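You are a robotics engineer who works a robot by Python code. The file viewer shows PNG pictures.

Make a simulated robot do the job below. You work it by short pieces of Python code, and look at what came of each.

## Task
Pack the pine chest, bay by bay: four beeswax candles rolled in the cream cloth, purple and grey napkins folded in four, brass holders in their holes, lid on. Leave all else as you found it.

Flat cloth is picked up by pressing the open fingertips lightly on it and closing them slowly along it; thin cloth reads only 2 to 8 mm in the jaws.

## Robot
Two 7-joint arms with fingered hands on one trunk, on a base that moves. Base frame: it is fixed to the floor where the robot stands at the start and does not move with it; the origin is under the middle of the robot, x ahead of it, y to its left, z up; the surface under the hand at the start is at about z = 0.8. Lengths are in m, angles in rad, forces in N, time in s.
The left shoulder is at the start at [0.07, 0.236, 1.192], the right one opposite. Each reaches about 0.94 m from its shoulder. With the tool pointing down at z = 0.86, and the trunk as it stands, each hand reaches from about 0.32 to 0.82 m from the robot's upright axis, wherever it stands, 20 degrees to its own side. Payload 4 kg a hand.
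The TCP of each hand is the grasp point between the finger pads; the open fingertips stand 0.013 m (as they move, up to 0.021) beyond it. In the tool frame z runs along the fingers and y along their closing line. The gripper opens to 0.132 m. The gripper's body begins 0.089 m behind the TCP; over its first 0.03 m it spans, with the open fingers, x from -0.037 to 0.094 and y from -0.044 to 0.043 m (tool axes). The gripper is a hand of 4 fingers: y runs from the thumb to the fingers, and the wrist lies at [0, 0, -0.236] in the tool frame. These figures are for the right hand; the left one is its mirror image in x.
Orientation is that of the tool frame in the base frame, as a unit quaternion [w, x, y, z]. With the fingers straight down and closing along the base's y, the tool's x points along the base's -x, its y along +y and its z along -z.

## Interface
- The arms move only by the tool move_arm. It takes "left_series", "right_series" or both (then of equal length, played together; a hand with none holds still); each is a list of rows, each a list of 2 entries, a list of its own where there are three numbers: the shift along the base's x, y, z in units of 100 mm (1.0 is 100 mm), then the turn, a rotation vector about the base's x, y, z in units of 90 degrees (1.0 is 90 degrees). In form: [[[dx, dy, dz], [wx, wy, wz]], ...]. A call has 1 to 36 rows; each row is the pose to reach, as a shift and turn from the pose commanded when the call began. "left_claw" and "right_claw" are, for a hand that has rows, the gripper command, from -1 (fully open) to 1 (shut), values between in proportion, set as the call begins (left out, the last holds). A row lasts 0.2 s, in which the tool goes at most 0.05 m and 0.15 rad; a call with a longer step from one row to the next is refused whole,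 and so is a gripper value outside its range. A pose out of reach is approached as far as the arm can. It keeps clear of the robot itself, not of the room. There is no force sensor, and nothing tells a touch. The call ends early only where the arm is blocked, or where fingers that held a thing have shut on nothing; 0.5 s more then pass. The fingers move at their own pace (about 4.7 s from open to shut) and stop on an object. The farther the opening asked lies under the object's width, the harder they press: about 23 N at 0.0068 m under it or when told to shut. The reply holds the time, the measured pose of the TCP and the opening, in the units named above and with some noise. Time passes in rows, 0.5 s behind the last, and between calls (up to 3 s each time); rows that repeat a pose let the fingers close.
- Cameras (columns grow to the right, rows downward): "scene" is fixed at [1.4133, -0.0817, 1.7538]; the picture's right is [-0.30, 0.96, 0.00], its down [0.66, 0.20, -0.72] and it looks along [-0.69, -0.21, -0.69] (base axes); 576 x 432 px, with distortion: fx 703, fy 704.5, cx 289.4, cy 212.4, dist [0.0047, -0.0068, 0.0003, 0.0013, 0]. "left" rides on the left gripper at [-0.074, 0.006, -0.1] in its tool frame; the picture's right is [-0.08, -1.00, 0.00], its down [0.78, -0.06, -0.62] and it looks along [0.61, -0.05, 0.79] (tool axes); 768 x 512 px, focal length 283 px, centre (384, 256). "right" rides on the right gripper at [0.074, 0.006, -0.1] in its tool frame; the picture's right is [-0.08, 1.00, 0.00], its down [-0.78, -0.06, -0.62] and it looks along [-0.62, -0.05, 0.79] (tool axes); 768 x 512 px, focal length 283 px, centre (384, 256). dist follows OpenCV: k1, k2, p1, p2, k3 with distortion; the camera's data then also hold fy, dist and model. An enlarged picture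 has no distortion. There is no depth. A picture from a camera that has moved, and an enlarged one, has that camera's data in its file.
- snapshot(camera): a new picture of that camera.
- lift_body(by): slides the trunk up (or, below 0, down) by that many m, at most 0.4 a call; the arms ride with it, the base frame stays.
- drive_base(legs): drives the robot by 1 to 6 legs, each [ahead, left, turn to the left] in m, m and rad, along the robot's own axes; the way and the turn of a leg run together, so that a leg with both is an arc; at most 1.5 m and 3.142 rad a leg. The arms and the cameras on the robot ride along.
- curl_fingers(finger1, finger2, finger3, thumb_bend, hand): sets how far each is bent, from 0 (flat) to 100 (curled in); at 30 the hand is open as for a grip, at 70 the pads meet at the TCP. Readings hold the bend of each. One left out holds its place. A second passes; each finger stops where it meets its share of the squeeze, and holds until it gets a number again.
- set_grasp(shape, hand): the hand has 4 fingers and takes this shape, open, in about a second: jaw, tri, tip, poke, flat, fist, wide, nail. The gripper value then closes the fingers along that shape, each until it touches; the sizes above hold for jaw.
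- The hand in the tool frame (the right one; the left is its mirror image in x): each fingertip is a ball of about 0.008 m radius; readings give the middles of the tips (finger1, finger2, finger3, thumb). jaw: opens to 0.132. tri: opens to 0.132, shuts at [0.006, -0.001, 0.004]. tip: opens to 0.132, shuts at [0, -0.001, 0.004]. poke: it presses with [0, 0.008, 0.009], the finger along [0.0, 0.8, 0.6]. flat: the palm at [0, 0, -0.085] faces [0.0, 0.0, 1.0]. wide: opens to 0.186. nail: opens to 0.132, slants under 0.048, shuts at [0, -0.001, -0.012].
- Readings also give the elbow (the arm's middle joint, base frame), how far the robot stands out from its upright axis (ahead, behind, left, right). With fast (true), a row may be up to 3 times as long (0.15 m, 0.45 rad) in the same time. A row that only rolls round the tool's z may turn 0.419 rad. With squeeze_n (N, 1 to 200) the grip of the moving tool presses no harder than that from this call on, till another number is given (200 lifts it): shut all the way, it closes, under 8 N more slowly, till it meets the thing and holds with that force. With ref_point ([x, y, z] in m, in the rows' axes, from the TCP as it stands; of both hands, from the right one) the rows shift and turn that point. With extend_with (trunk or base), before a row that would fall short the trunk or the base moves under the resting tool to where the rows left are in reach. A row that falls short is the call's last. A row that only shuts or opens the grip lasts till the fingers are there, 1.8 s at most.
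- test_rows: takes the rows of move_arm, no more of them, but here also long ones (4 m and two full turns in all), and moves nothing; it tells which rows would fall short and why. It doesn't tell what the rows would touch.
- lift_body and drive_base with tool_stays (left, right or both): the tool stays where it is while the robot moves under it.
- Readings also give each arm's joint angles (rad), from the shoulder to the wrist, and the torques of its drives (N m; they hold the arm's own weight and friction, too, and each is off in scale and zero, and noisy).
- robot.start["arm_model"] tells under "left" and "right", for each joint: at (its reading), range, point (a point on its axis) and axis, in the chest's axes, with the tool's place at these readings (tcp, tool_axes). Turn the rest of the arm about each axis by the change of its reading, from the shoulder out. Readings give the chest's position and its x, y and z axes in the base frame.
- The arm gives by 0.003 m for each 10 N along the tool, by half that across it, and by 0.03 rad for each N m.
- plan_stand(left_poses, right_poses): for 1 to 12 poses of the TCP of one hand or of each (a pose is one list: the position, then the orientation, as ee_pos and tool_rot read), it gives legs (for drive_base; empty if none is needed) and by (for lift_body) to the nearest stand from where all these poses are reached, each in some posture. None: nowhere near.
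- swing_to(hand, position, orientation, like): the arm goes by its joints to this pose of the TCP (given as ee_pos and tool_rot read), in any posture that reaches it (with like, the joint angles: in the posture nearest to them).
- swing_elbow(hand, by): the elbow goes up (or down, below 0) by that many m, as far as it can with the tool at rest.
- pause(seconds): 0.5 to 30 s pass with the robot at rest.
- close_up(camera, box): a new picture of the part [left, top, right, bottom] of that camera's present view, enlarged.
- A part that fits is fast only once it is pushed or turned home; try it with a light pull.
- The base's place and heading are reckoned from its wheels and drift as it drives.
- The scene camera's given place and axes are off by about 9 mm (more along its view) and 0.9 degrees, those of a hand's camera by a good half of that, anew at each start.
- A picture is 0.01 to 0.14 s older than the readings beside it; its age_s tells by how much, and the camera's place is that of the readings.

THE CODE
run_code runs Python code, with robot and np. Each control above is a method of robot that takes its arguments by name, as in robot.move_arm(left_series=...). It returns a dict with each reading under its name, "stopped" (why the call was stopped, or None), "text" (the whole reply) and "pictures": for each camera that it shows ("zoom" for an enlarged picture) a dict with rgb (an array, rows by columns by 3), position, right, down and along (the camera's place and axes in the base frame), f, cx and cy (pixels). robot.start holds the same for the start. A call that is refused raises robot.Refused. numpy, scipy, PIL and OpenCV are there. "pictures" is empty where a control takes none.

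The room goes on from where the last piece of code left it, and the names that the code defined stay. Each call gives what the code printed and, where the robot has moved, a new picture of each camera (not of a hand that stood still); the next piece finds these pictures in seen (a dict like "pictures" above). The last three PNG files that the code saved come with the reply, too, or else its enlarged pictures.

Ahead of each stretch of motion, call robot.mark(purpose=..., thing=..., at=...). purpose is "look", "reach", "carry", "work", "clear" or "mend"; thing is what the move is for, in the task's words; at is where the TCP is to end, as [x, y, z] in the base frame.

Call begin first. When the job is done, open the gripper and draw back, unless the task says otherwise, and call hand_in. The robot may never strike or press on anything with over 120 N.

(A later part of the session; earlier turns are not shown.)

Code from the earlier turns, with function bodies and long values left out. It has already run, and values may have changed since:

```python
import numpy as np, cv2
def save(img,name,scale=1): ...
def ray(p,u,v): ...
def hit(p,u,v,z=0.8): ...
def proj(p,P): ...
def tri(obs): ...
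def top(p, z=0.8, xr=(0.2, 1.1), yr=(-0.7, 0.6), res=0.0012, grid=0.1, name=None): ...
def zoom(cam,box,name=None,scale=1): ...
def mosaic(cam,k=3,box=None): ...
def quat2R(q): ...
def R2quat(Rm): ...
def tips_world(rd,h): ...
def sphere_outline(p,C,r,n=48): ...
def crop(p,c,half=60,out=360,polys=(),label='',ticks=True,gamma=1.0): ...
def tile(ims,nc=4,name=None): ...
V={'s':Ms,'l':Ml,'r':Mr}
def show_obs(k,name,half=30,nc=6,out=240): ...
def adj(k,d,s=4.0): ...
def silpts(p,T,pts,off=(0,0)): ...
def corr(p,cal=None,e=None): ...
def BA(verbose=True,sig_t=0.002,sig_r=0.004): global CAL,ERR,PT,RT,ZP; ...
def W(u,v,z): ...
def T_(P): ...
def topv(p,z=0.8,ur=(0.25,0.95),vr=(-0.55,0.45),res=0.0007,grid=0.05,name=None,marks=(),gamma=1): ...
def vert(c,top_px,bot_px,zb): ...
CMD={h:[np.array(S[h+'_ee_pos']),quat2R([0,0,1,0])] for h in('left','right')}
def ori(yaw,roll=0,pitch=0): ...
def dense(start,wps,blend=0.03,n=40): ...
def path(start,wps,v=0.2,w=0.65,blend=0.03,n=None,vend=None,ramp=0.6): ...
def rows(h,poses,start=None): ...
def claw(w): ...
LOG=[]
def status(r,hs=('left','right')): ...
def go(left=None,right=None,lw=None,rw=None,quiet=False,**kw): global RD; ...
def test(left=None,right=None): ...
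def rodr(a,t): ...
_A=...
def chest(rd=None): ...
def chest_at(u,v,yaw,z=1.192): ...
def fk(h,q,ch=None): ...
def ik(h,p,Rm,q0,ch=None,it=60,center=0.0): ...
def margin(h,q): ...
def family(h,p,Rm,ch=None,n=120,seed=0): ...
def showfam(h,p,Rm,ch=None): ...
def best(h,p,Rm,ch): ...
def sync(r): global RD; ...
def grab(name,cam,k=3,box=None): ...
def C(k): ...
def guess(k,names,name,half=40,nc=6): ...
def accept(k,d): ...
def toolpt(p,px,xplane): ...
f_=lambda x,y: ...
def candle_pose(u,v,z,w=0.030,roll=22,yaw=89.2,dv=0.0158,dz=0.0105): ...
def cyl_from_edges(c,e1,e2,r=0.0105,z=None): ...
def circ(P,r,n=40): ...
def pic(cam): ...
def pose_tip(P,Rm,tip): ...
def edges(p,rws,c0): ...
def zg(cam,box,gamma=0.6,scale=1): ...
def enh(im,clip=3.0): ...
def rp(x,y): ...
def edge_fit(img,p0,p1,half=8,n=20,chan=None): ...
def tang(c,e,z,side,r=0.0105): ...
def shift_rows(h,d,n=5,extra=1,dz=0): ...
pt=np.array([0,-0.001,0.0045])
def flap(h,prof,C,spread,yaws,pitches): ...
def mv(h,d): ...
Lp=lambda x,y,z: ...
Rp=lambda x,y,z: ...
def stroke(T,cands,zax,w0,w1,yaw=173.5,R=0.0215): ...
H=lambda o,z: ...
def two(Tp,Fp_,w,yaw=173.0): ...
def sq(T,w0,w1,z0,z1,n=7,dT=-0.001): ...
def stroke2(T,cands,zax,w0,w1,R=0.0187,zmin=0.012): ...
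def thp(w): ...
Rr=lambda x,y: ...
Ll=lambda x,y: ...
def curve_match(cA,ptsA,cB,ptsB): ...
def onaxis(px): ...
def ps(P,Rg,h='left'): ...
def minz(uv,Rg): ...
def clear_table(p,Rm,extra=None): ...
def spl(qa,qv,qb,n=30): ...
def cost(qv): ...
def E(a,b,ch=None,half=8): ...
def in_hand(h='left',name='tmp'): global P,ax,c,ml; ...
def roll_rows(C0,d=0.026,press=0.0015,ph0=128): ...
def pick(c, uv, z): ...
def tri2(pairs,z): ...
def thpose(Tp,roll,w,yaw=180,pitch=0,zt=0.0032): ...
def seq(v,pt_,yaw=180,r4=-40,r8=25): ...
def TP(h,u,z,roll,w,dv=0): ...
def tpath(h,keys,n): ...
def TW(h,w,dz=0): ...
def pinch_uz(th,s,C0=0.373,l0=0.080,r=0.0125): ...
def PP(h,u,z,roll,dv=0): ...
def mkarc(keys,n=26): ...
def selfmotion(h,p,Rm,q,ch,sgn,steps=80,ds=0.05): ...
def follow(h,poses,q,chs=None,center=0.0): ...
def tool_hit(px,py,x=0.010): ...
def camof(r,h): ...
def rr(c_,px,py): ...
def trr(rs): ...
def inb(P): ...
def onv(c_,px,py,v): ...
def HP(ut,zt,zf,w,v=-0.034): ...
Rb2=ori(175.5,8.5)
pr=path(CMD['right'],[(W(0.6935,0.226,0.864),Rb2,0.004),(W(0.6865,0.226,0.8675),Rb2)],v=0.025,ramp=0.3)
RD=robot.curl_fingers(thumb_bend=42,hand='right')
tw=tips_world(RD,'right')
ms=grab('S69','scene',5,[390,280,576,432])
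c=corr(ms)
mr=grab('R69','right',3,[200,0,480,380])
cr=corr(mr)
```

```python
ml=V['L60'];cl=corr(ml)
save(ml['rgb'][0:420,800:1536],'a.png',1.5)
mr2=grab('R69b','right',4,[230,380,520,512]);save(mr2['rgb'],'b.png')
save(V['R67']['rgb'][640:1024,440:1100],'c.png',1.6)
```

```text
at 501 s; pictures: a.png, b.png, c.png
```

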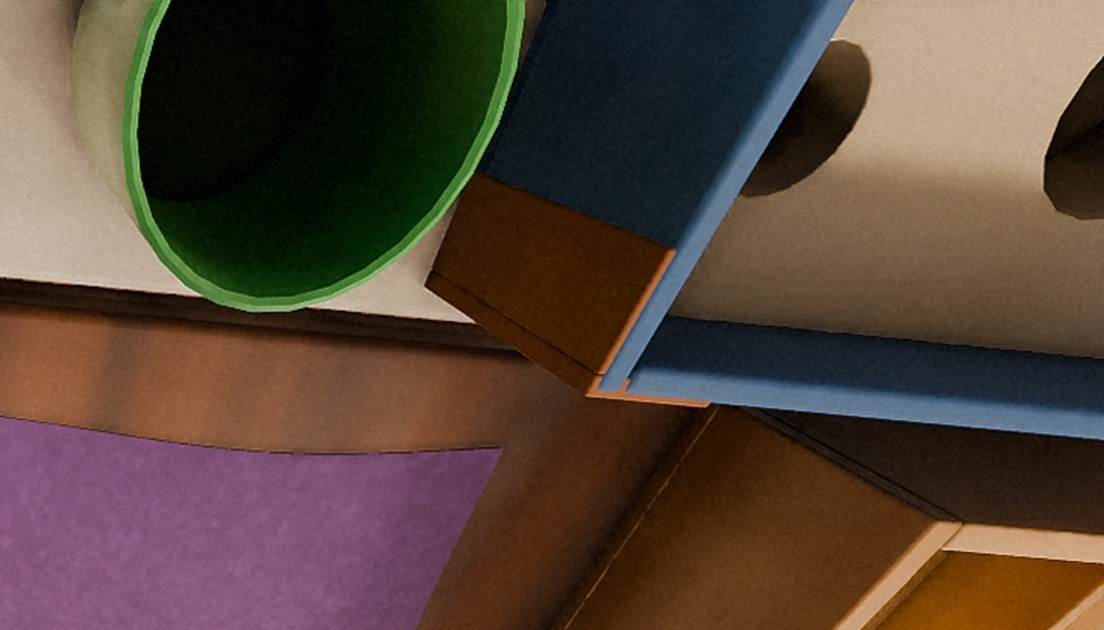

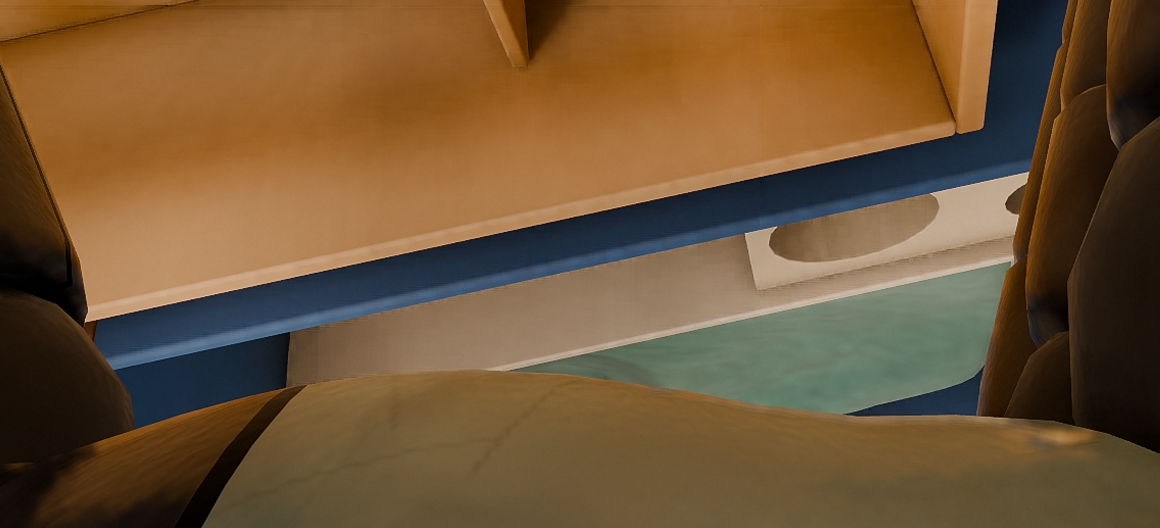

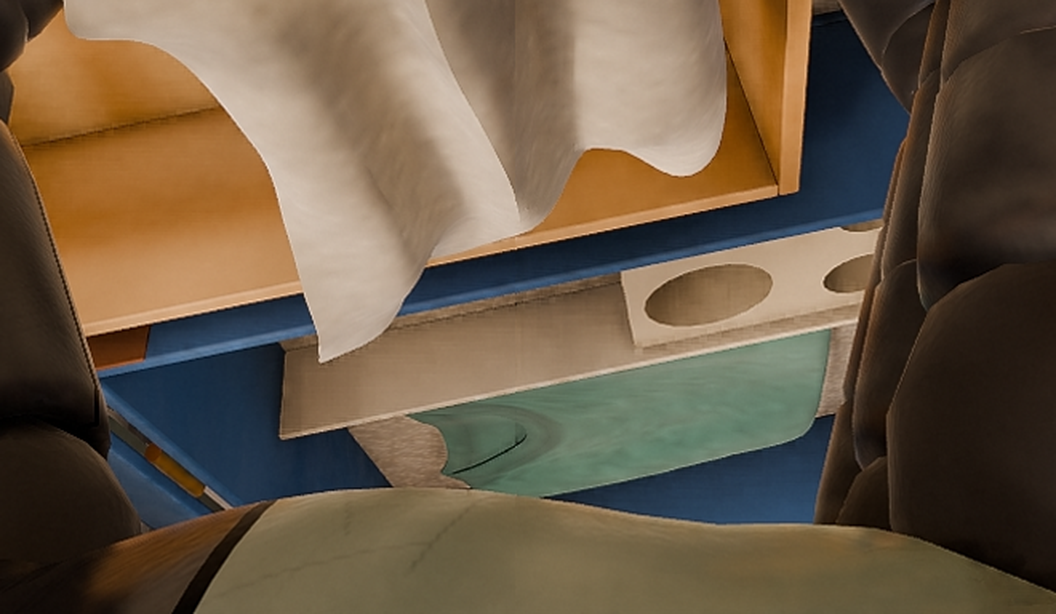

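```python
def ray2(c_,px,py):
    d=ray(c_,px,py)
    if isinstance(d,tuple): d=d[1]
    return T_(np.array(c_['position'])),T_(d)
def vz(r1,r2):
    A=np.array([[r1[1][1],-r2[1][1]],[r1[1][2],-r2[1][2]]]);t=np.linalg.solve(A,(r2[0]-r1[0])[1:]);return (r1[0]+t[0]*r1[1]).round(3),(r2[0]+t[1]*r2[1]).round(3)
c67=corr(V['R67']);c60=corr(V['R60'])
print('blue rim',vz(ray2(cl,800+900/1.5,405/1.5),ray2(c67,440+850/1.6,640+222/1.6)))
print('green cup top',vz(ray2(cl,800+270/1.5,310/1.5),ray2(c60,387*2,455*2)))
print('green cup top',vz(ray2(cl,800+270/1.5,310/1.5),ray2(c60,387*2,475*2)))
save(c60['rgb'][840:980,540:1020],'a.png',2.5)
```

```text
blue rim (array([0.601, 0.438, 0.872]), array([0.618, 0.438, 0.872]))
green cup top (array([0.509, 0.43 , 0.812]), array([0.482, 0.43 , 0.812]))
green cup top (array([0.5  , 0.436, 0.837]), array([0.483, 0.436, 0.837]))
at 501 s; pictures: a.png
```

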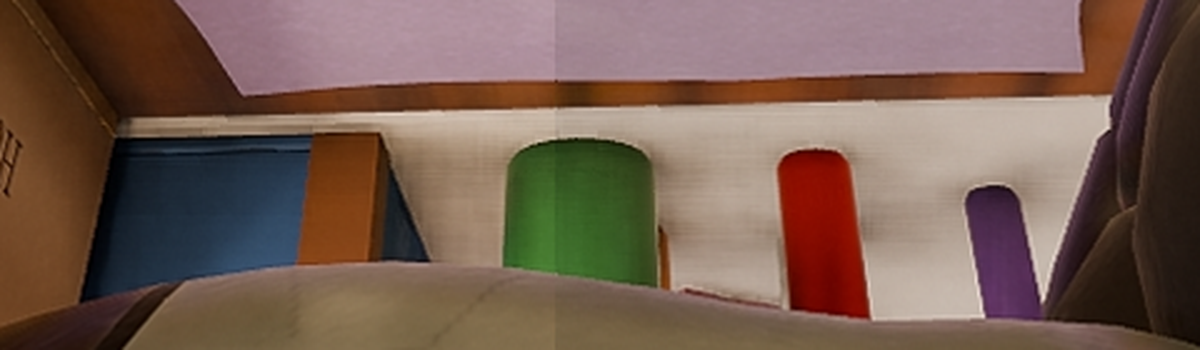

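```python
sync(RD)
RL=ori(180,14,0)
hov=pose_tip(W(0.679,0.353,0.862),RL,pt)
pl=path(CMD['left'],[(W(0.62,0.365,0.925),ori(176,8,2),0.04),(hov[0]+[0,0,0.03],RL,0.01),hov],v=0.15,vend=(0.04,0.02))
pr=path(CMD['right'],[(CMD['right'][0]+W(0.004,0,0.03),Rb2,0.01),(W(0.69,0.17,0.905),ori(180,8,-6))],v=0.08)
pl=[CMD['left']]*1+pl
n=max(len(pl),len(pr))
ex=[pose_tip(W(0.679,0.353,0.827),RL,pt),pose_tip(W(0.69,0.35,0.87),RL,pt),pose_tip(W(0.725,0.35,0.85),ori(180,16),pt)]
r=test(left=pl+[pl[-1]]*(n-len(pl))+ex,right=pr+[pr[-1]]*(n-len(pr)+3))
```

```text
left hand would fall short: row 11, 12, 13, 14, 15, 16, 17, 18, 19, 20 (row 11: joint 3 at its end (1 is at the shoulder); short by 0.019 m and 0.035 rad; no clear posture reaches the last pose from here; it does with the base 0.141 m ahead and -0.141 to the left; it does with the tool turned by [-0.14, -0.506, 0.0] rad about the base axes; with extend_with the robot looks for a place from which the rows are in reach)
left fingertips at the last pose, as now bent (base frame): [[0.709, 0.184, 0.894], [0.771, 0.143, 0.856], [0.696, 0.14, 0.894], [0.816, 0.13, 0.845]]
right fingertips at the last pose, as now bent (base frame): [[0.676, -0.04, 0.902], [0.68, -0.018, 0.905], [0.685, 0.004, 0.907], [0.765, -0.043, 0.894]]
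at 501 s; pictures: scene
```

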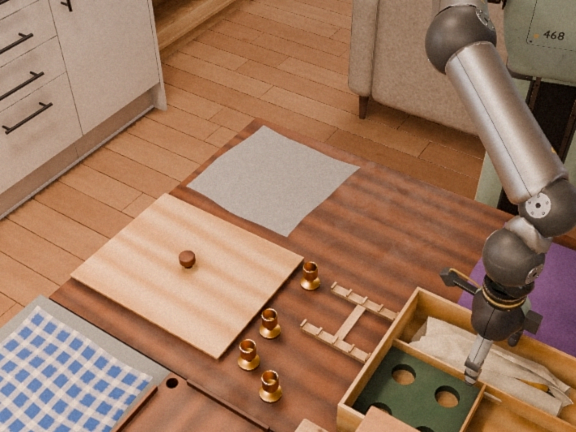

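```python
ch0=chest();res=[]
for dz in (0,-0.05,-0.1):
  for yaw in (165,180,195):
    for pit in (0,12,24):
        ms_=[]
        for (u,z,ro) in((0.679,0.827,12),(0.69,0.875,10),(0.725,0.852,8)):
            p_,R_=pose_tip(W(u,0.353,z),ori(yaw,ro,pit),pt)
            ms_.append(round(best('left',p_,R_,(ch0[0]+[0,0,dz],ch0[1]))[0],2))
        print(dz,yaw,pit,ms_)
save(zg('scene',[380,240,576,420],0.8,1),'b.png')
```

```text
0 165 0 [-0.04, -0.04, -0.07]
0 165 12 [-0.04, -0.05, -0.07]
0 165 24 [-0.06, -0.05, -0.07]
0 180 0 [-0.05, -0.04, -0.07]
0 180 12 [-0.03, -0.03, -0.05]
0 180 24 [-0.02, -0.01, -0.04]
0 195 0 [-0.04, -0.03, -0.05]
0 195 12 [-0.0, 0.02, -0.03]
0 195 24 [0.22, 0.27, 0.02]
-0.05 165 0 [-0.04, -0.04, -0.07]
-0.05 165 12 [-0.05, -0.05, -0.07]
-0.05 165 24 [-0.04, -0.04, -0.06]
-0.05 180 0 [-0.04, -0.03, -0.06]
-0.05 180 12 [-0.03, -0.02, -0.05]
-0.05 180 24 [-0.01, -0.0, -0.03]
-0.05 195 0 [-0.03, -0.03, -0.05]
-0.05 195 12 [0.02, 0.02, -0.03]
-0.05 195 24 [0.27, 0.27, 0.06]
-0.1 165 0 [-0.04, -0.04, -0.07]
-0.1 165 12 [-0.05, -0.05, -0.07]
-0.1 165 24 [-0.04, -0.04, -0.05]
-0.1 180 0 [-0.04, -0.05, -0.06]
-0.1 180 12 [-0.02, -0.03, -0.05]
-0.1 180 24 [-0.0, -0.01, -0.03]
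-0.1 195 0 [-0.03, -0.03, -0.06]
-0.1 195 12 [0.02, -0.0, -0.03]
-0.1 195 24 [0.27, 0.23, 0.07]
at 501 s; pictures: b.png
```

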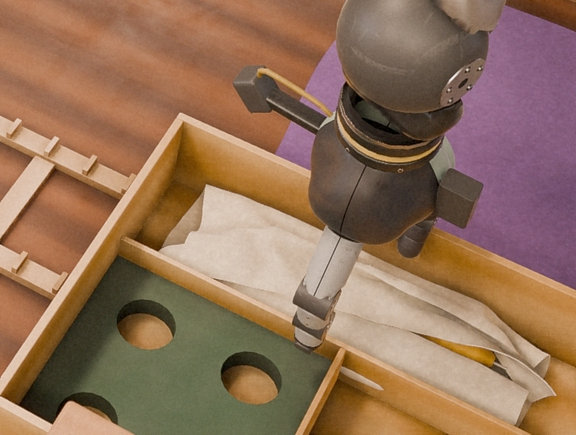

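```python
import inspect
r=robot.snapshot(camera='scene')
save(r['pictures']['scene']['rgb'],'s0.png',2)
r=robot.snapshot(camera='right')
save(r['pictures']['right']['rgb'],'r0.png',1)
r=robot.snapshot(camera='left')
save(r['pictures']['left']['rgb'],'l0.png',1)
print(r['text'])
```

```text
taken
at 501 s; pictures: s0.png, r0.png, l0.png
```

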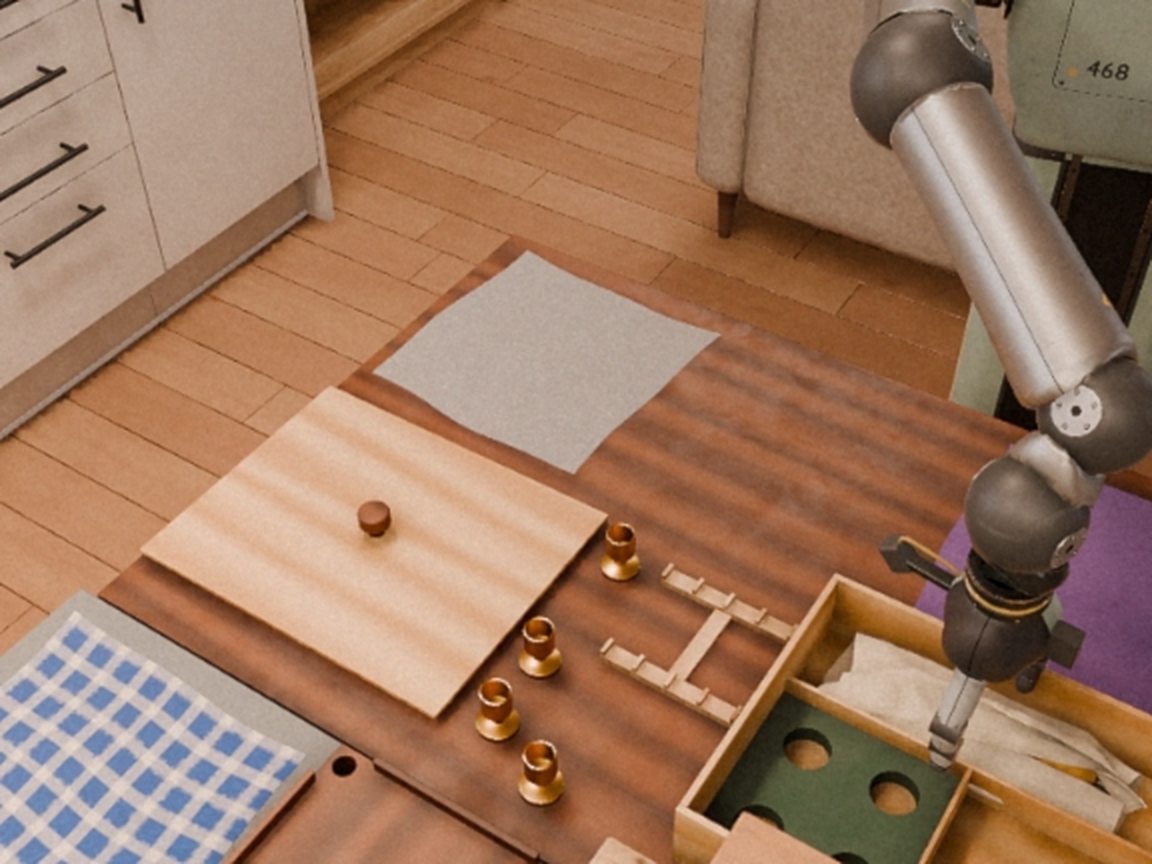

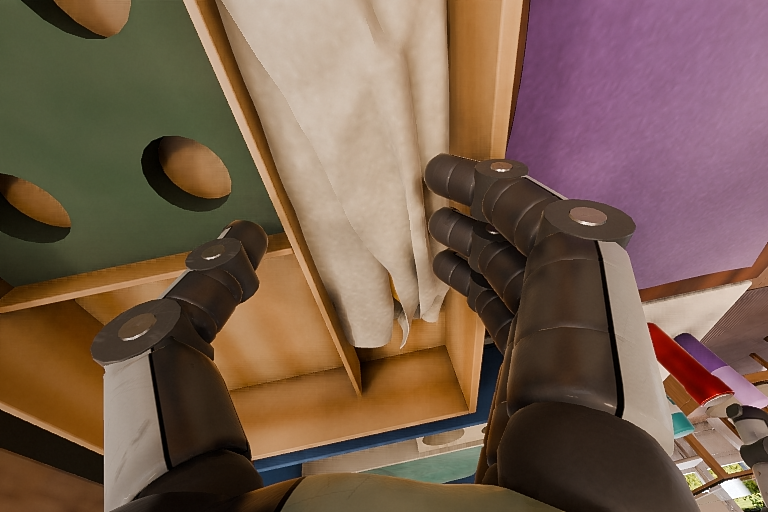

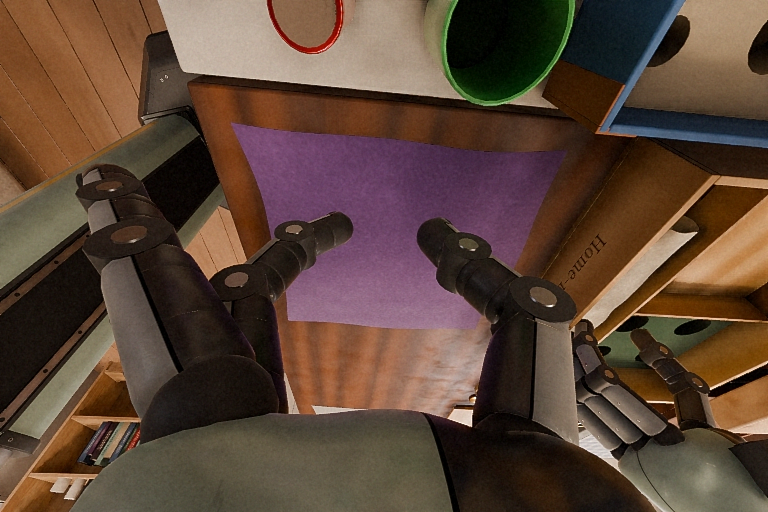

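```python
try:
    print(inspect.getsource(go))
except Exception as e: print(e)
im=zg('scene',[480,340,576,432],0.9,1)
print(type(im), getattr(im,'shape',None))
save(im,'a.png',1)
im=zg('right',[310,220,470,380],0.8,1)
save(im,'b.png',1)
print(CMD)
print(RD.keys())
```

```text
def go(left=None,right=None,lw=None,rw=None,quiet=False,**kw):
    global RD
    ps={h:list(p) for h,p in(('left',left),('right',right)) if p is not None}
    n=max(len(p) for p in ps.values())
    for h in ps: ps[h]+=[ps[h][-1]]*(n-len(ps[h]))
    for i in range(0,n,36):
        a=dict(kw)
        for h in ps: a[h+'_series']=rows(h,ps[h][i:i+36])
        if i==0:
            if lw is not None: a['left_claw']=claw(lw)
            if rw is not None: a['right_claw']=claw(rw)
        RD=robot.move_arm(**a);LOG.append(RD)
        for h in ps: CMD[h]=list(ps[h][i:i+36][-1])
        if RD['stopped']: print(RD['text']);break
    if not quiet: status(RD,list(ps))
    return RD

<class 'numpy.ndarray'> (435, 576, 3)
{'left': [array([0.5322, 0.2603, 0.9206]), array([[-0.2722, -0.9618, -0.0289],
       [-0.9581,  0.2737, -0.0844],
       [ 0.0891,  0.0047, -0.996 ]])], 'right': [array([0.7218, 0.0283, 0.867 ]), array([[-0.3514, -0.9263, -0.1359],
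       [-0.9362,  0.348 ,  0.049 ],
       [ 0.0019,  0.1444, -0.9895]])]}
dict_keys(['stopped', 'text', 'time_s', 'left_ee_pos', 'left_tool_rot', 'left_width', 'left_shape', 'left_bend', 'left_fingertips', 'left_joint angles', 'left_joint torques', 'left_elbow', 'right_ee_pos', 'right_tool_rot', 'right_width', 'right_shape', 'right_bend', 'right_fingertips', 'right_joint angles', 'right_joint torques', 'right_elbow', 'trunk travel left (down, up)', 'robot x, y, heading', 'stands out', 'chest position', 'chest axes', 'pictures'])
at 501 s; pictures: a.png, b.png
```

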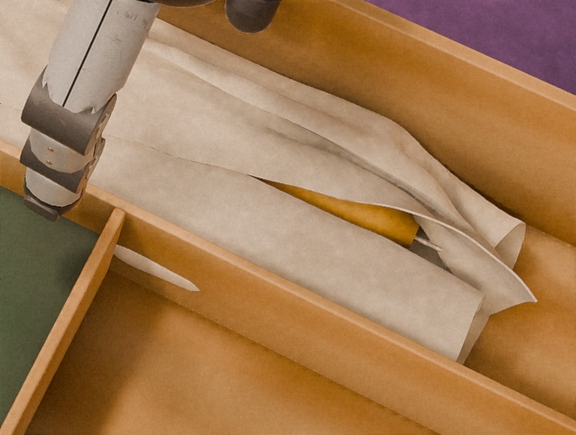

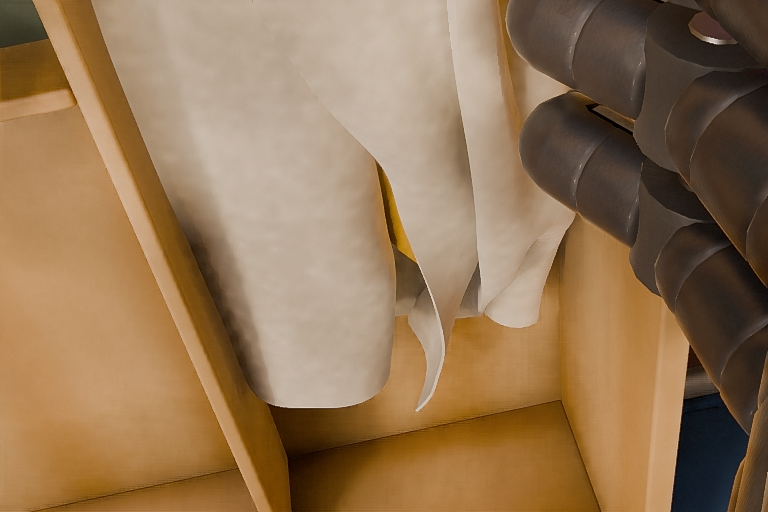

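```python
print(_A['left']['rng'].round(2).T);print(_A['right']['rng'].round(2).T)
def pair(c,phi,s,aL=0,aR=0,roll=0):
    d=np.array([np.cos(np.radians(phi)),np.sin(np.radians(phi)),0]);c=np.array(c,float)
    return {'left':pose_tip(W(*(c+d*s/2)),ori(phi+90,roll,aL),pt),'right':pose_tip(W(*(c-d*s/2)),ori(phi+90,roll,-aR),pt)}
def ev(P,st):
    ch=chest_at(*st);return {h:round(best(h,*P[h],ch)[0],2) for h in P}
import time
t0=time.time()
K={'fin':{'left':pose_tip(W(0.679,0.354,0.8265),ori(180,15,0),pt)},
 'fin2':{'left':pose_tip(W(0.722,0.354,0.85),ori(180,5,0),pt)},
 'f1':pair((0.456,0.2675,0.809),90,0.19,0,10),
 'f1up':pair((0.456,0.22,0.95),90,0.19,0,10),
 'f1_180':pair((0.48,0.26,0.82),180,0.19,5,5),
 'f1_135':pair((0.46,0.2,0.82),135,0.19,5,5),
 'f1_45':pair((0.46,0.2,0.82),45,0.19,5,5),
 'f1_0':pair((0.48,0.26,0.82),0,0.19,5,5),
 'f2_90':pair((0.48,0.2,0.81),90,0.085,20,20),
 'f2_135':pair((0.48,0.2,0.81),135,0.085,20,20),
 'f2_45':pair((0.48,0.2,0.81),45,0.085,20,20),
 'f2_180':pair((0.48,0.2,0.81),180,0.085,20,20),
 'K1':pair((0.865,0.325,0.945),90,0.085,15,25,-25),
 'K2':pair((0.765,0.325,0.845),90,0.085,15,25,-3)}
for st in [(0.12,0.07,15,1.21),(0.15,0.07,20,1.21),(0.15,0.07,10,1.21),(0.15,0.07,20,1.14)]:
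    print(st)
    for k in K: print('   ',k,ev(K[k],st))
print(time.time()-t0)
save(np.zeros((8,8,3),np.uint8),'n.png')
```

```text
[[-1.15 -0.4  -2.57  0.03 -1.47 -2.01 -3.  ]
 [ 2.97  2.57  2.57  2.51  1.47  2.01  3.  ]]
[[-1.15 -0.4  -2.57  0.03 -1.47 -2.01 -3.  ]
 [ 2.97  2.57  2.57  2.51  1.47  2.01  3.  ]]
(0.12, 0.07, 15, 1.21)
    fin {'left': 0.06}
    fin2 {'left': 0.21}
    f1 {'left': 0.19, 'right': 0.33}
    f1up {'left': 0.18, 'right': 0.11}
    f1_180 {'left': 0.05, 'right': 0.31}
    f1_135 {'left': 0.08, 'right': 0.3}
    f1_45 {'left': 0.28, 'right': 0.18}
    f1_0 {'left': 0.33, 'right': 0.13}
    f2_90 {'left': 0.37, 'right': 0.3}
    f2_135 {'left': 0.16, 'right': 0.39}
    f2_45 {'left': 0.34, 'right': 0.23}
    f2_180 {'left': 0.14, 'right': 0.36}
    K1 {'left': 0.49, 'right': 0.48}
    K2 {'left': 0.4, 'right': 0.45}
(0.15, 0.07, 20, 1.21)
    fin {'left': 0.17}
    fin2 {'left': 0.2}
    f1 {'left': 0.21, 'right': 0.25}
    f1up {'left': 0.18, 'right': -0.01}
    f1_180 {'left': 0.03, 'right': 0.31}
    f1_135 {'left': 0.05, 'right': 0.29}
    f1_45 {'left': 0.3, 'right': 0.09}
    f1_0 {'left': 0.34, 'right': 0.14}
    f2_90 {'left': 0.38, 'right': 0.17}
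    f2_135 {'left': 0.13, 'right': 0.38}
    f2_45 {'left': 0.35, 'right': 0.13}
    f2_180 {'left': 0.11, 'right': 0.36}
    K1 {'left': 0.48, 'right': 0.46}
    K2 {'left': 0.39, 'right': 0.45}
(0.15, 0.07, 10, 1.21)
    fin {'left': 0.14}
    fin2 {'left': 0.17}
    f1 {'left': 0.15, 'right': 0.34}
    f1up {'left': 0.03, 'right': 0.11}
    f1_180 {'left': -0.03, 'right': 0.24}
    f1_135 {'left': -0.02, 'right': 0.32}
    f1_45 {'left': 0.26, 'right': 0.19}
    f1_0 {'left': 0.29, 'right': 0.02}
    f2_90 {'left': 0.27, 'right': 0.3}
    f2_135 {'left': 0.02, 'right': 0.4}
    f2_45 {'left': 0.32, 'right': 0.24}
    f2_180 {'left': -0.0, 'right': 0.37}
    K1 {'left': 0.44, 'right': 0.48}
    K2 {'left': 0.31, 'right': 0.45}
(0.15, 0.07, 20, 1.14)
    fin {'left': 0.14}
    fin2 {'left': 0.2}
    f1 {'left': 0.19, 'right': 0.15}
    f1up {'left': 0.19, 'right': -0.01}
    f1_180 {'left': -0.02, 'right': 0.32}
    f1_135 {'left': -0.01, 'right': 0.28}
    f1_45 {'left': 0.29, 'right': -0.01}
    f1_0 {'left': 0.33, 'right': 0.17}
    f2_90 {'left': 0.31, 'right': 0.07}
    f2_135 {'left': 0.02, 'right': 0.36}
    f2_45 {'left': 0.34, 'right': 0.02}
    f2_180 {'left': -0.01, 'right': 0.35}
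    K1 {'left': 0.44, 'right': 0.39}
    K2 {'left': 0.35, 'right': 0.41}
1.7627930641174316
at 501 s; pictures: n.png
```

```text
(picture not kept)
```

```python
cur=(0.047,0.121,15.3,1.212)
for st in [cur,(0.12,0.07,15,1.21),(0.13,0.08,17,1.21),(0.135,0.08,20,1.21),(0.14,0.075,17,1.21)]:
    print(st)
    for roll in (10,15):
        print('  roll',roll,[(p,ev({'right':pose_tip(W(0.679,0.354,0.8265),ori(180,roll,p),pt)},st)['right']) for p in (0,-10,-20,-30)],
          [(p,ev({'left':pose_tip(W(0.679,0.354,0.8265),ori(180,roll,p),pt)},st)['left']) for p in (0,8)])
    print('  end',[(p,ev({'right':pose_tip(W(0.722,0.354,0.85),ori(180,0,p),pt)},st)['right']) for p in (0,-10,-20,-30)])
    print('  pinch0',ev(pair((0.456,0.2675,0.809),0,0.21,0,0),st),'pinch180',ev(pair((0.456,0.2675,0.809),180,0.21,0,0),st))
save(np.zeros((8,8,3),np.uint8),'n.png')
```

```text
(0.047, 0.121, 15.3, 1.212)
  roll 10 [(0, -0.04), (-10, -0.01), (-20, 0.27), (-30, 0.46)] [(0, -0.04), (8, -0.03)]
  roll 15 [(0, -0.05), (-10, -0.04), (-20, 0.11), (-30, 0.39)] [(0, -0.07), (8, -0.06)]
  end [(0, -0.03), (-10, -0.01), (-20, 0.28), (-30, 0.48)]
  pinch0 {'left': 0.36, 'right': 0.24} pinch180 {'left': 0.26, 'right': 0.3}
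(0.12, 0.07, 15, 1.21)
  roll 10 [(0, -0.03), (-10, 0.04), (-20, 0.27), (-30, 0.47)] [(0, 0.17), (8, 0.23)]
  roll 15 [(0, -0.04), (-10, -0.0), (-20, 0.21), (-30, 0.42)] [(0, 0.06), (8, 0.1)]
  end [(0, -0.03), (-10, 0.04), (-20, 0.3), (-30, 0.49)]
  pinch0 {'left': 0.32, 'right': 0.12} pinch180 {'left': 0.03, 'right': 0.29}
(0.13, 0.08, 17, 1.21)
  roll 10 [(0, -0.01), (-10, 0.17), (-20, 0.41), (-30, 0.51)] [(0, 0.18), (8, 0.24)]
  roll 15 [(0, -0.02), (-10, 0.12), (-20, 0.36), (-30, 0.51)] [(0, 0.09), (8, 0.14)]
  end [(0, -0.01), (-10, 0.2), (-20, 0.39), (-30, 0.51)]
  pinch0 {'left': 0.33, 'right': 0.15} pinch180 {'left': 0.03, 'right': 0.3}
(0.135, 0.08, 20, 1.21)
  roll 10 [(0, 0.04), (-10, 0.3), (-20, 0.41), (-30, 0.51)] [(0, 0.19), (8, 0.26)]
  roll 15 [(0, -0.01), (-10, 0.24), (-20, 0.41), (-30, 0.51)] [(0, 0.02), (8, 0.05)]
  end [(0, 0.04), (-10, 0.29), (-20, 0.39), (-30, 0.51)]
  pinch0 {'left': 0.34, 'right': 0.18} pinch180 {'left': 0.05, 'right': 0.3}
(0.14, 0.075, 17, 1.21)
  roll 10 [(0, -0.01), (-10, 0.18), (-20, 0.41), (-30, 0.51)] [(0, 0.17), (8, 0.23)]
  roll 15 [(0, -0.02), (-10, 0.12), (-20, 0.36), (-30, 0.51)] [(0, 0.19), (8, 0.24)]
  end [(0, -0.01), (-10, 0.2), (-20, 0.39), (-30, 0.51)]
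  pinch0 {'left': 0.33, 'right': 0.12} pinch180 {'left': -0.0, 'right': 0.3}
at 501 s; pictures: n.png
```

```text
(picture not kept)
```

```python
Rf=ori(180,16,-26)
pre=pose_tip(W(0.686,0.338,0.884),Rf,pt)
p0,R0=CMD['right']
P=path(CMD['right'],[(p0+W(0.002,0.02,0.02),None),pre],v=0.13,w=0.45)
print(len(P))
r=test(right=P+path(pre,[pose_tip(W(0.681,0.356,0.8265),Rf,pt)])+[pose_tip(W(0.722,0.354,0.85),ori(180,5,-26),pt)])
if 'fall short' not in r['text']:
    robot.mark(purpose='reach',thing='loose flap of the cream cloth',at=[float(x) for x in pre[0]])
    go(right=P,squeeze_n=12)
    RD=robot.curl_fingers(finger1=0,finger2=65,finger3=0,thumb_bend=65,hand='right');LOG.append(RD)
    status(RD,['right']);print(RD['right_fingertips'])
    m=grab('fin1','right',3)
    save(zg('right',[264,200,504,360],0.8,1),'a.png',1)
    save(zg('scene',[470,320,576,432],0.9,1),'b.png',1)
```

```text
10
every row is in reach
right fingertips at the last pose, as now bent (base frame): [[0.756, 0.13, 0.842], [0.761, 0.15, 0.853], [0.766, 0.17, 0.863], [0.846, 0.125, 0.847]]
right uvz [0.6867 0.3359 0.8886] err mm [ 0.6 -0.1  0.4] deg [-0.   0.3  0.3] w 0.074 bend [57.0, 56.0, 55.0, 45.0] q [ 1.62 -0.   -2.01  0.66 -1.    0.84 -0.35]
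t 503.7 stopped None base [0.0785, 0.103, -0.013] chest z 1.2122
right uvz [0.6869 0.3357 0.8886] err mm [ 0.7 -0.3  0.4] deg [-0.1  0.2  0.3] w 0.0652 bend [43.0, 65.0, 40.0, 62.0] q [ 1.62 -0.   -2.01  0.66 -1.    0.83 -0.35]
t 504.9 stopped None base [0.0785, 0.1029, -0.013] chest z 1.2122
[[0.0225, 0.0527, 0.0059], [-0.0001, 0.0167, 0.0048], [-0.0233, 0.0568, 0.0036], [0.0002, -0.0246, 0.0039]]
at 505 s; pictures: scene, right, a.png, b.png
```

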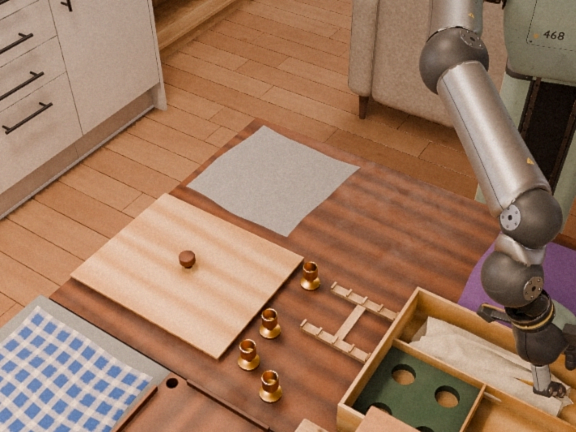

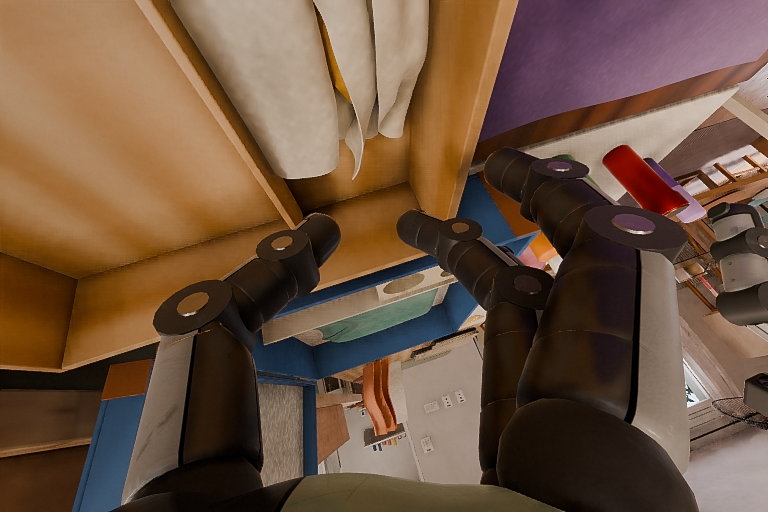

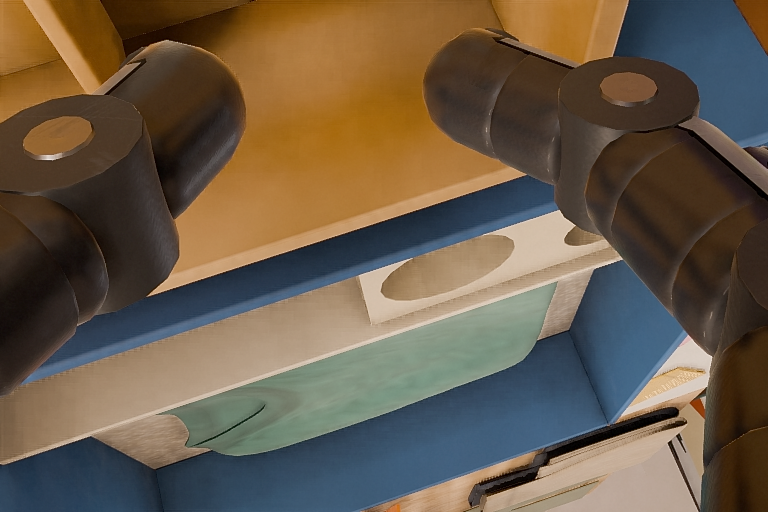

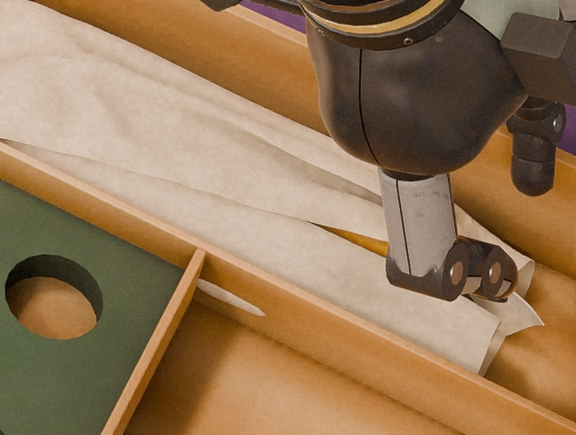

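```python
RD=robot.pause(seconds=0.5);LOG.append(RD)
status(RD,['right']);print(RD['right_fingertips'])
m=grab('fin1','right',3);c=corr(m)
print(m['rgb'].shape)
z=zoom('right',[270,40,480,260]);z['cam']='right';zc=corr(z)
im=(255*(z['rgb']/255.)**0.8).astype(np.uint8).copy()
for P_ in [(0.682,0.3645,0.83),(0.673,0.334,0.834),(0.68,0.30,0.835)]:
    q=proj(zc,W(*P_));cv2.drawMarker(im,(int(q[0]),int(q[1])),(0,255,0),cv2.MARKER_CROSS,11,1)
for P_ in [(0.7235,0.409,0.837),(0.636,0.409,0.805),(0.636,0.409,0.868)]:
    q=proj(zc,W(*P_));cv2.drawMarker(im,(int(q[0]),int(q[1])),(255,0,0),cv2.MARKER_CROSS,11,1)
save(im,'a.png',2)
zs=zoom('scene',[520,370,576,420]);zs['cam']='scene';zsc=corr(zs)
save(zs['rgb'],'b.png',2)
save(robot.snapshot(camera='right')['pictures']['right']['rgb'],'c.png',1)
```

```text
right uvz [0.6869 0.3357 0.8886] err mm [ 0.7 -0.3  0.4] deg [-0.1  0.2  0.3] w 0.0712 bend [36.0, 65.0, 34.0, 65.0] q [ 1.62 -0.   -2.01  0.66 -1.    0.83 -0.35]
t 505.4 stopped None base [0.0785, 0.1029, -0.013] chest z 1.2122
[[0.0232, 0.064, 0.0047], [-0.0001, 0.0167, 0.0048], [-0.0229, 0.0693, 0.0028], [0.0, -0.018, 0.0039]]
(1536, 2304, 3)
at 505 s; pictures: scene, right, a.png, b.png, c.png
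```

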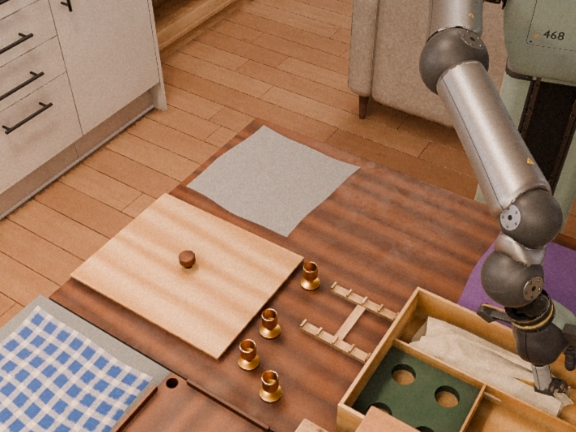

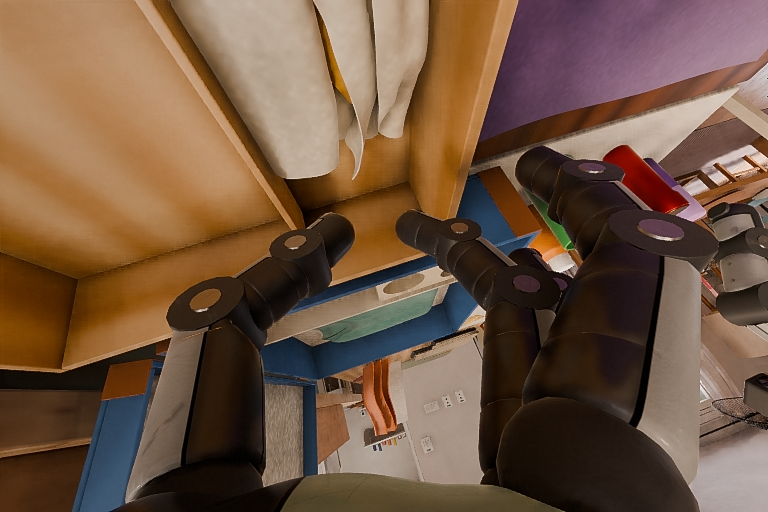

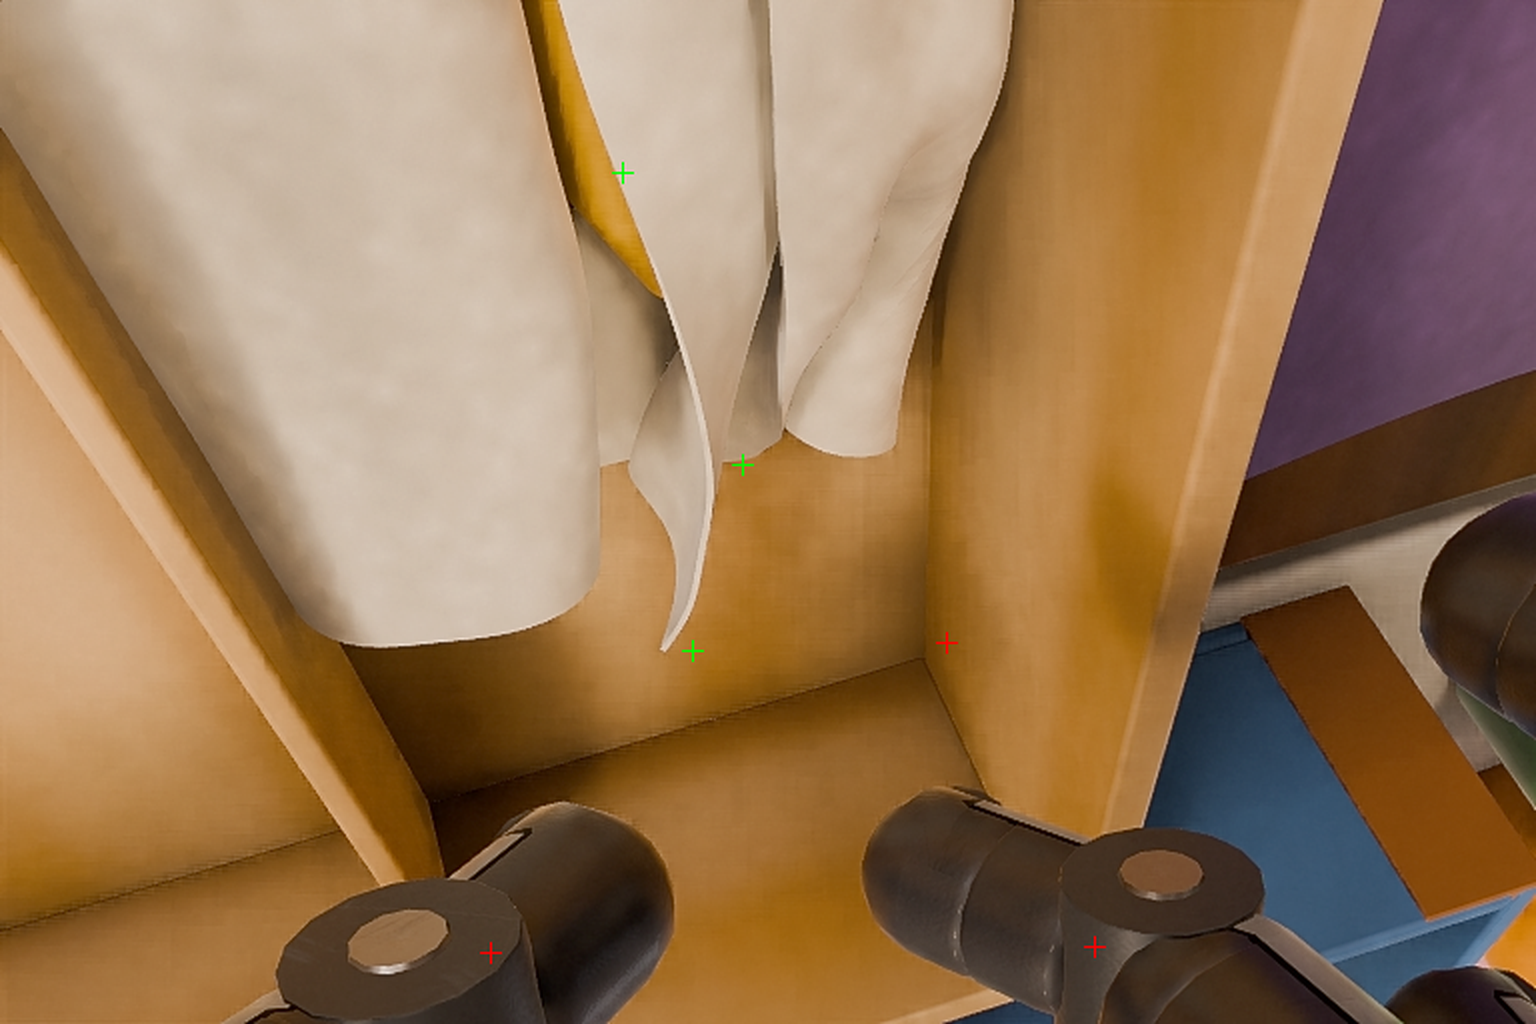

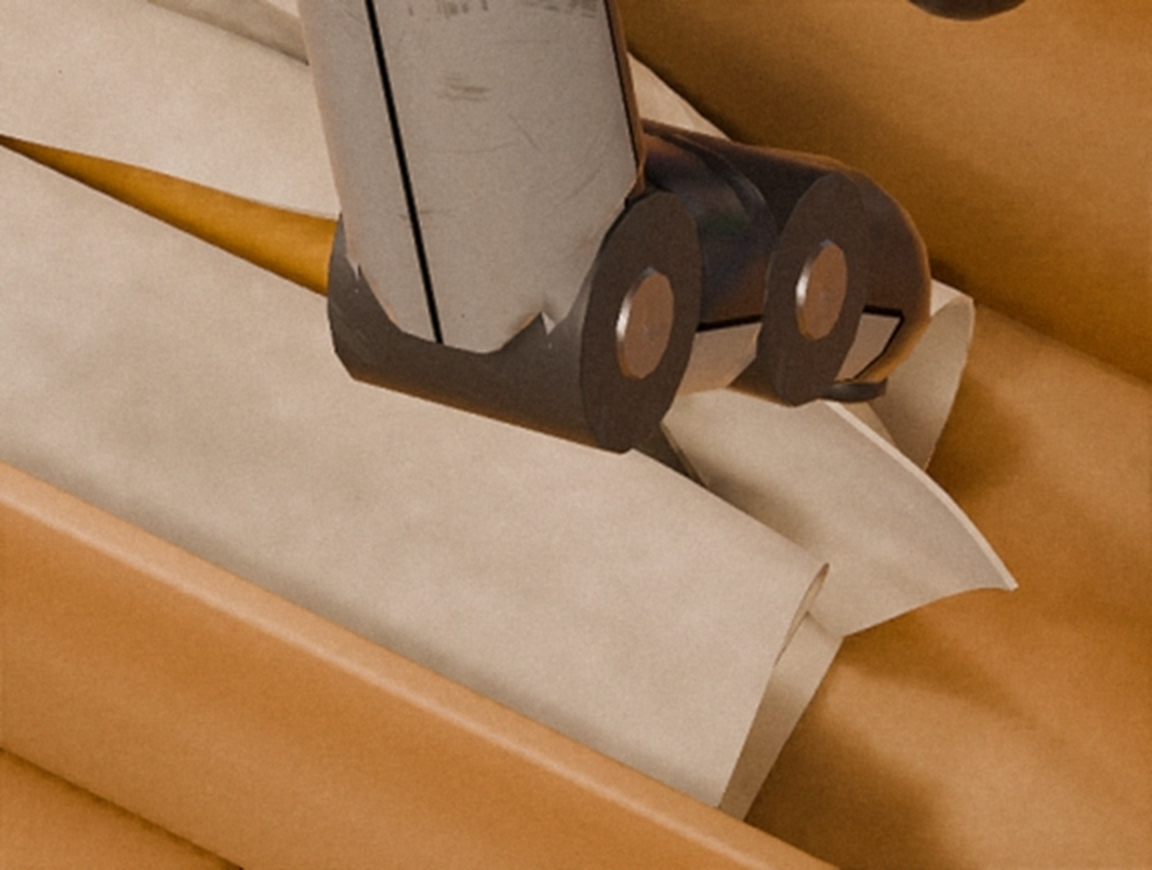

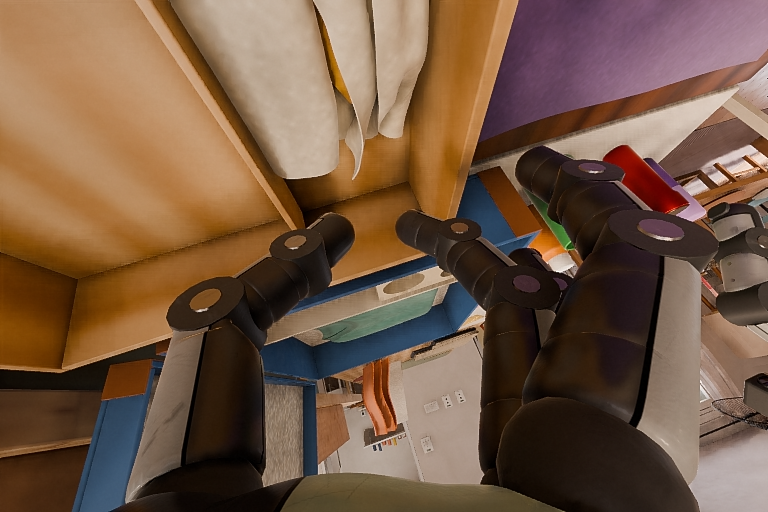

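```python
print('floor corner',T_(hit(zc,922/2,659/2,0.805)),'divider foot',T_(hit(zc,430/2,803/2,0.805)))
print('near rim inner',T_(hit(zc,1290/2,40/2,0.868)),T_(hit(zc,1110/2,800/2,0.868)),'outer',T_(hit(zc,1370/2,40/2,0.868)),T_(hit(zc,1148/2,800/2,0.868)))
print('divider top',T_(hit(zc,100/2,340/2,0.837)),T_(hit(zc,400/2,850/2,0.837)))
for off in [(0,0,0),(0.003,0.002,0)]:
    s2=dict(zsc);s2['position']=zsc['position']+W(*off)
    for n,a,b in [('corner',(664,651),(1017,587)),('inner',(596,585),(827,568)),('bend',(630,465),(843,636)),('loop',(885,455),(965,298))]:
        X,e=tri([(zc,a[0]/2,a[1]/2),(s2,b[0]/2,b[1]/2)]);print(off,n,T_(X),np.round(e,4))
for z_ in (0.83,0.834): print(z_,[T_(hit(zc,a/2,b/2,z_)).round(4).tolist() for a,b in [(700,570),(712,470),(690,380),(660,290),(500,630),(380,646)]])
save(np.zeros((8,8,3),np.uint8),'n.png')
```

```text
floor corner [0.6406 0.4109 0.805 ] divider foot [0.7276 0.4099 0.805 ]
near rim inner [0.6402 0.2827 0.868 ] [0.6398 0.3683 0.868 ] outer [0.6341 0.284  0.868 ] [0.6342 0.3711 0.868 ]
divider top [0.7255 0.3011 0.837 ] [0.7271 0.3775 0.837 ]
(0, 0, 0) corner [0.6845 0.3641 0.8307] [0.0018 0.0018]
(0, 0, 0) inner [0.6908 0.35   0.8304] [0.0015 0.0015]
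(0, 0, 0) bend [0.6812 0.3535 0.8092] [0.002 0.002]
(0, 0, 0) loop [0.6505 0.3523 0.8207] [0.0018 0.0018]
(0.003, 0.002, 0) corner [0.6847 0.3666 0.828 ] [0.0012 0.0012]
(0.003, 0.002, 0) inner [0.6911 0.3523 0.8275] [0.001 0.001]
(0.003, 0.002, 0) bend [0.6813 0.3559 0.8059] [0.0015 0.0015]
(0.003, 0.002, 0) loop [0.65   0.3547 0.8175] [0.0011 0.0011]
0.83 [[0.6792, 0.3512, 0.83], [0.6758, 0.3372, 0.83], [0.6765, 0.3253, 0.83], [0.678, 0.3147, 0.83], [0.7044, 0.3515, 0.83], [0.7181, 0.3486, 0.83]]
0.834 [[0.6798, 0.3472, 0.834], [0.6764, 0.3336, 0.834], [0.6772, 0.3221, 0.834], [0.6786, 0.3119, 0.834], [0.7041, 0.3474, 0.834], [0.7173, 0.3446, 0.834]]
at 505 s; pictures: n.png
```

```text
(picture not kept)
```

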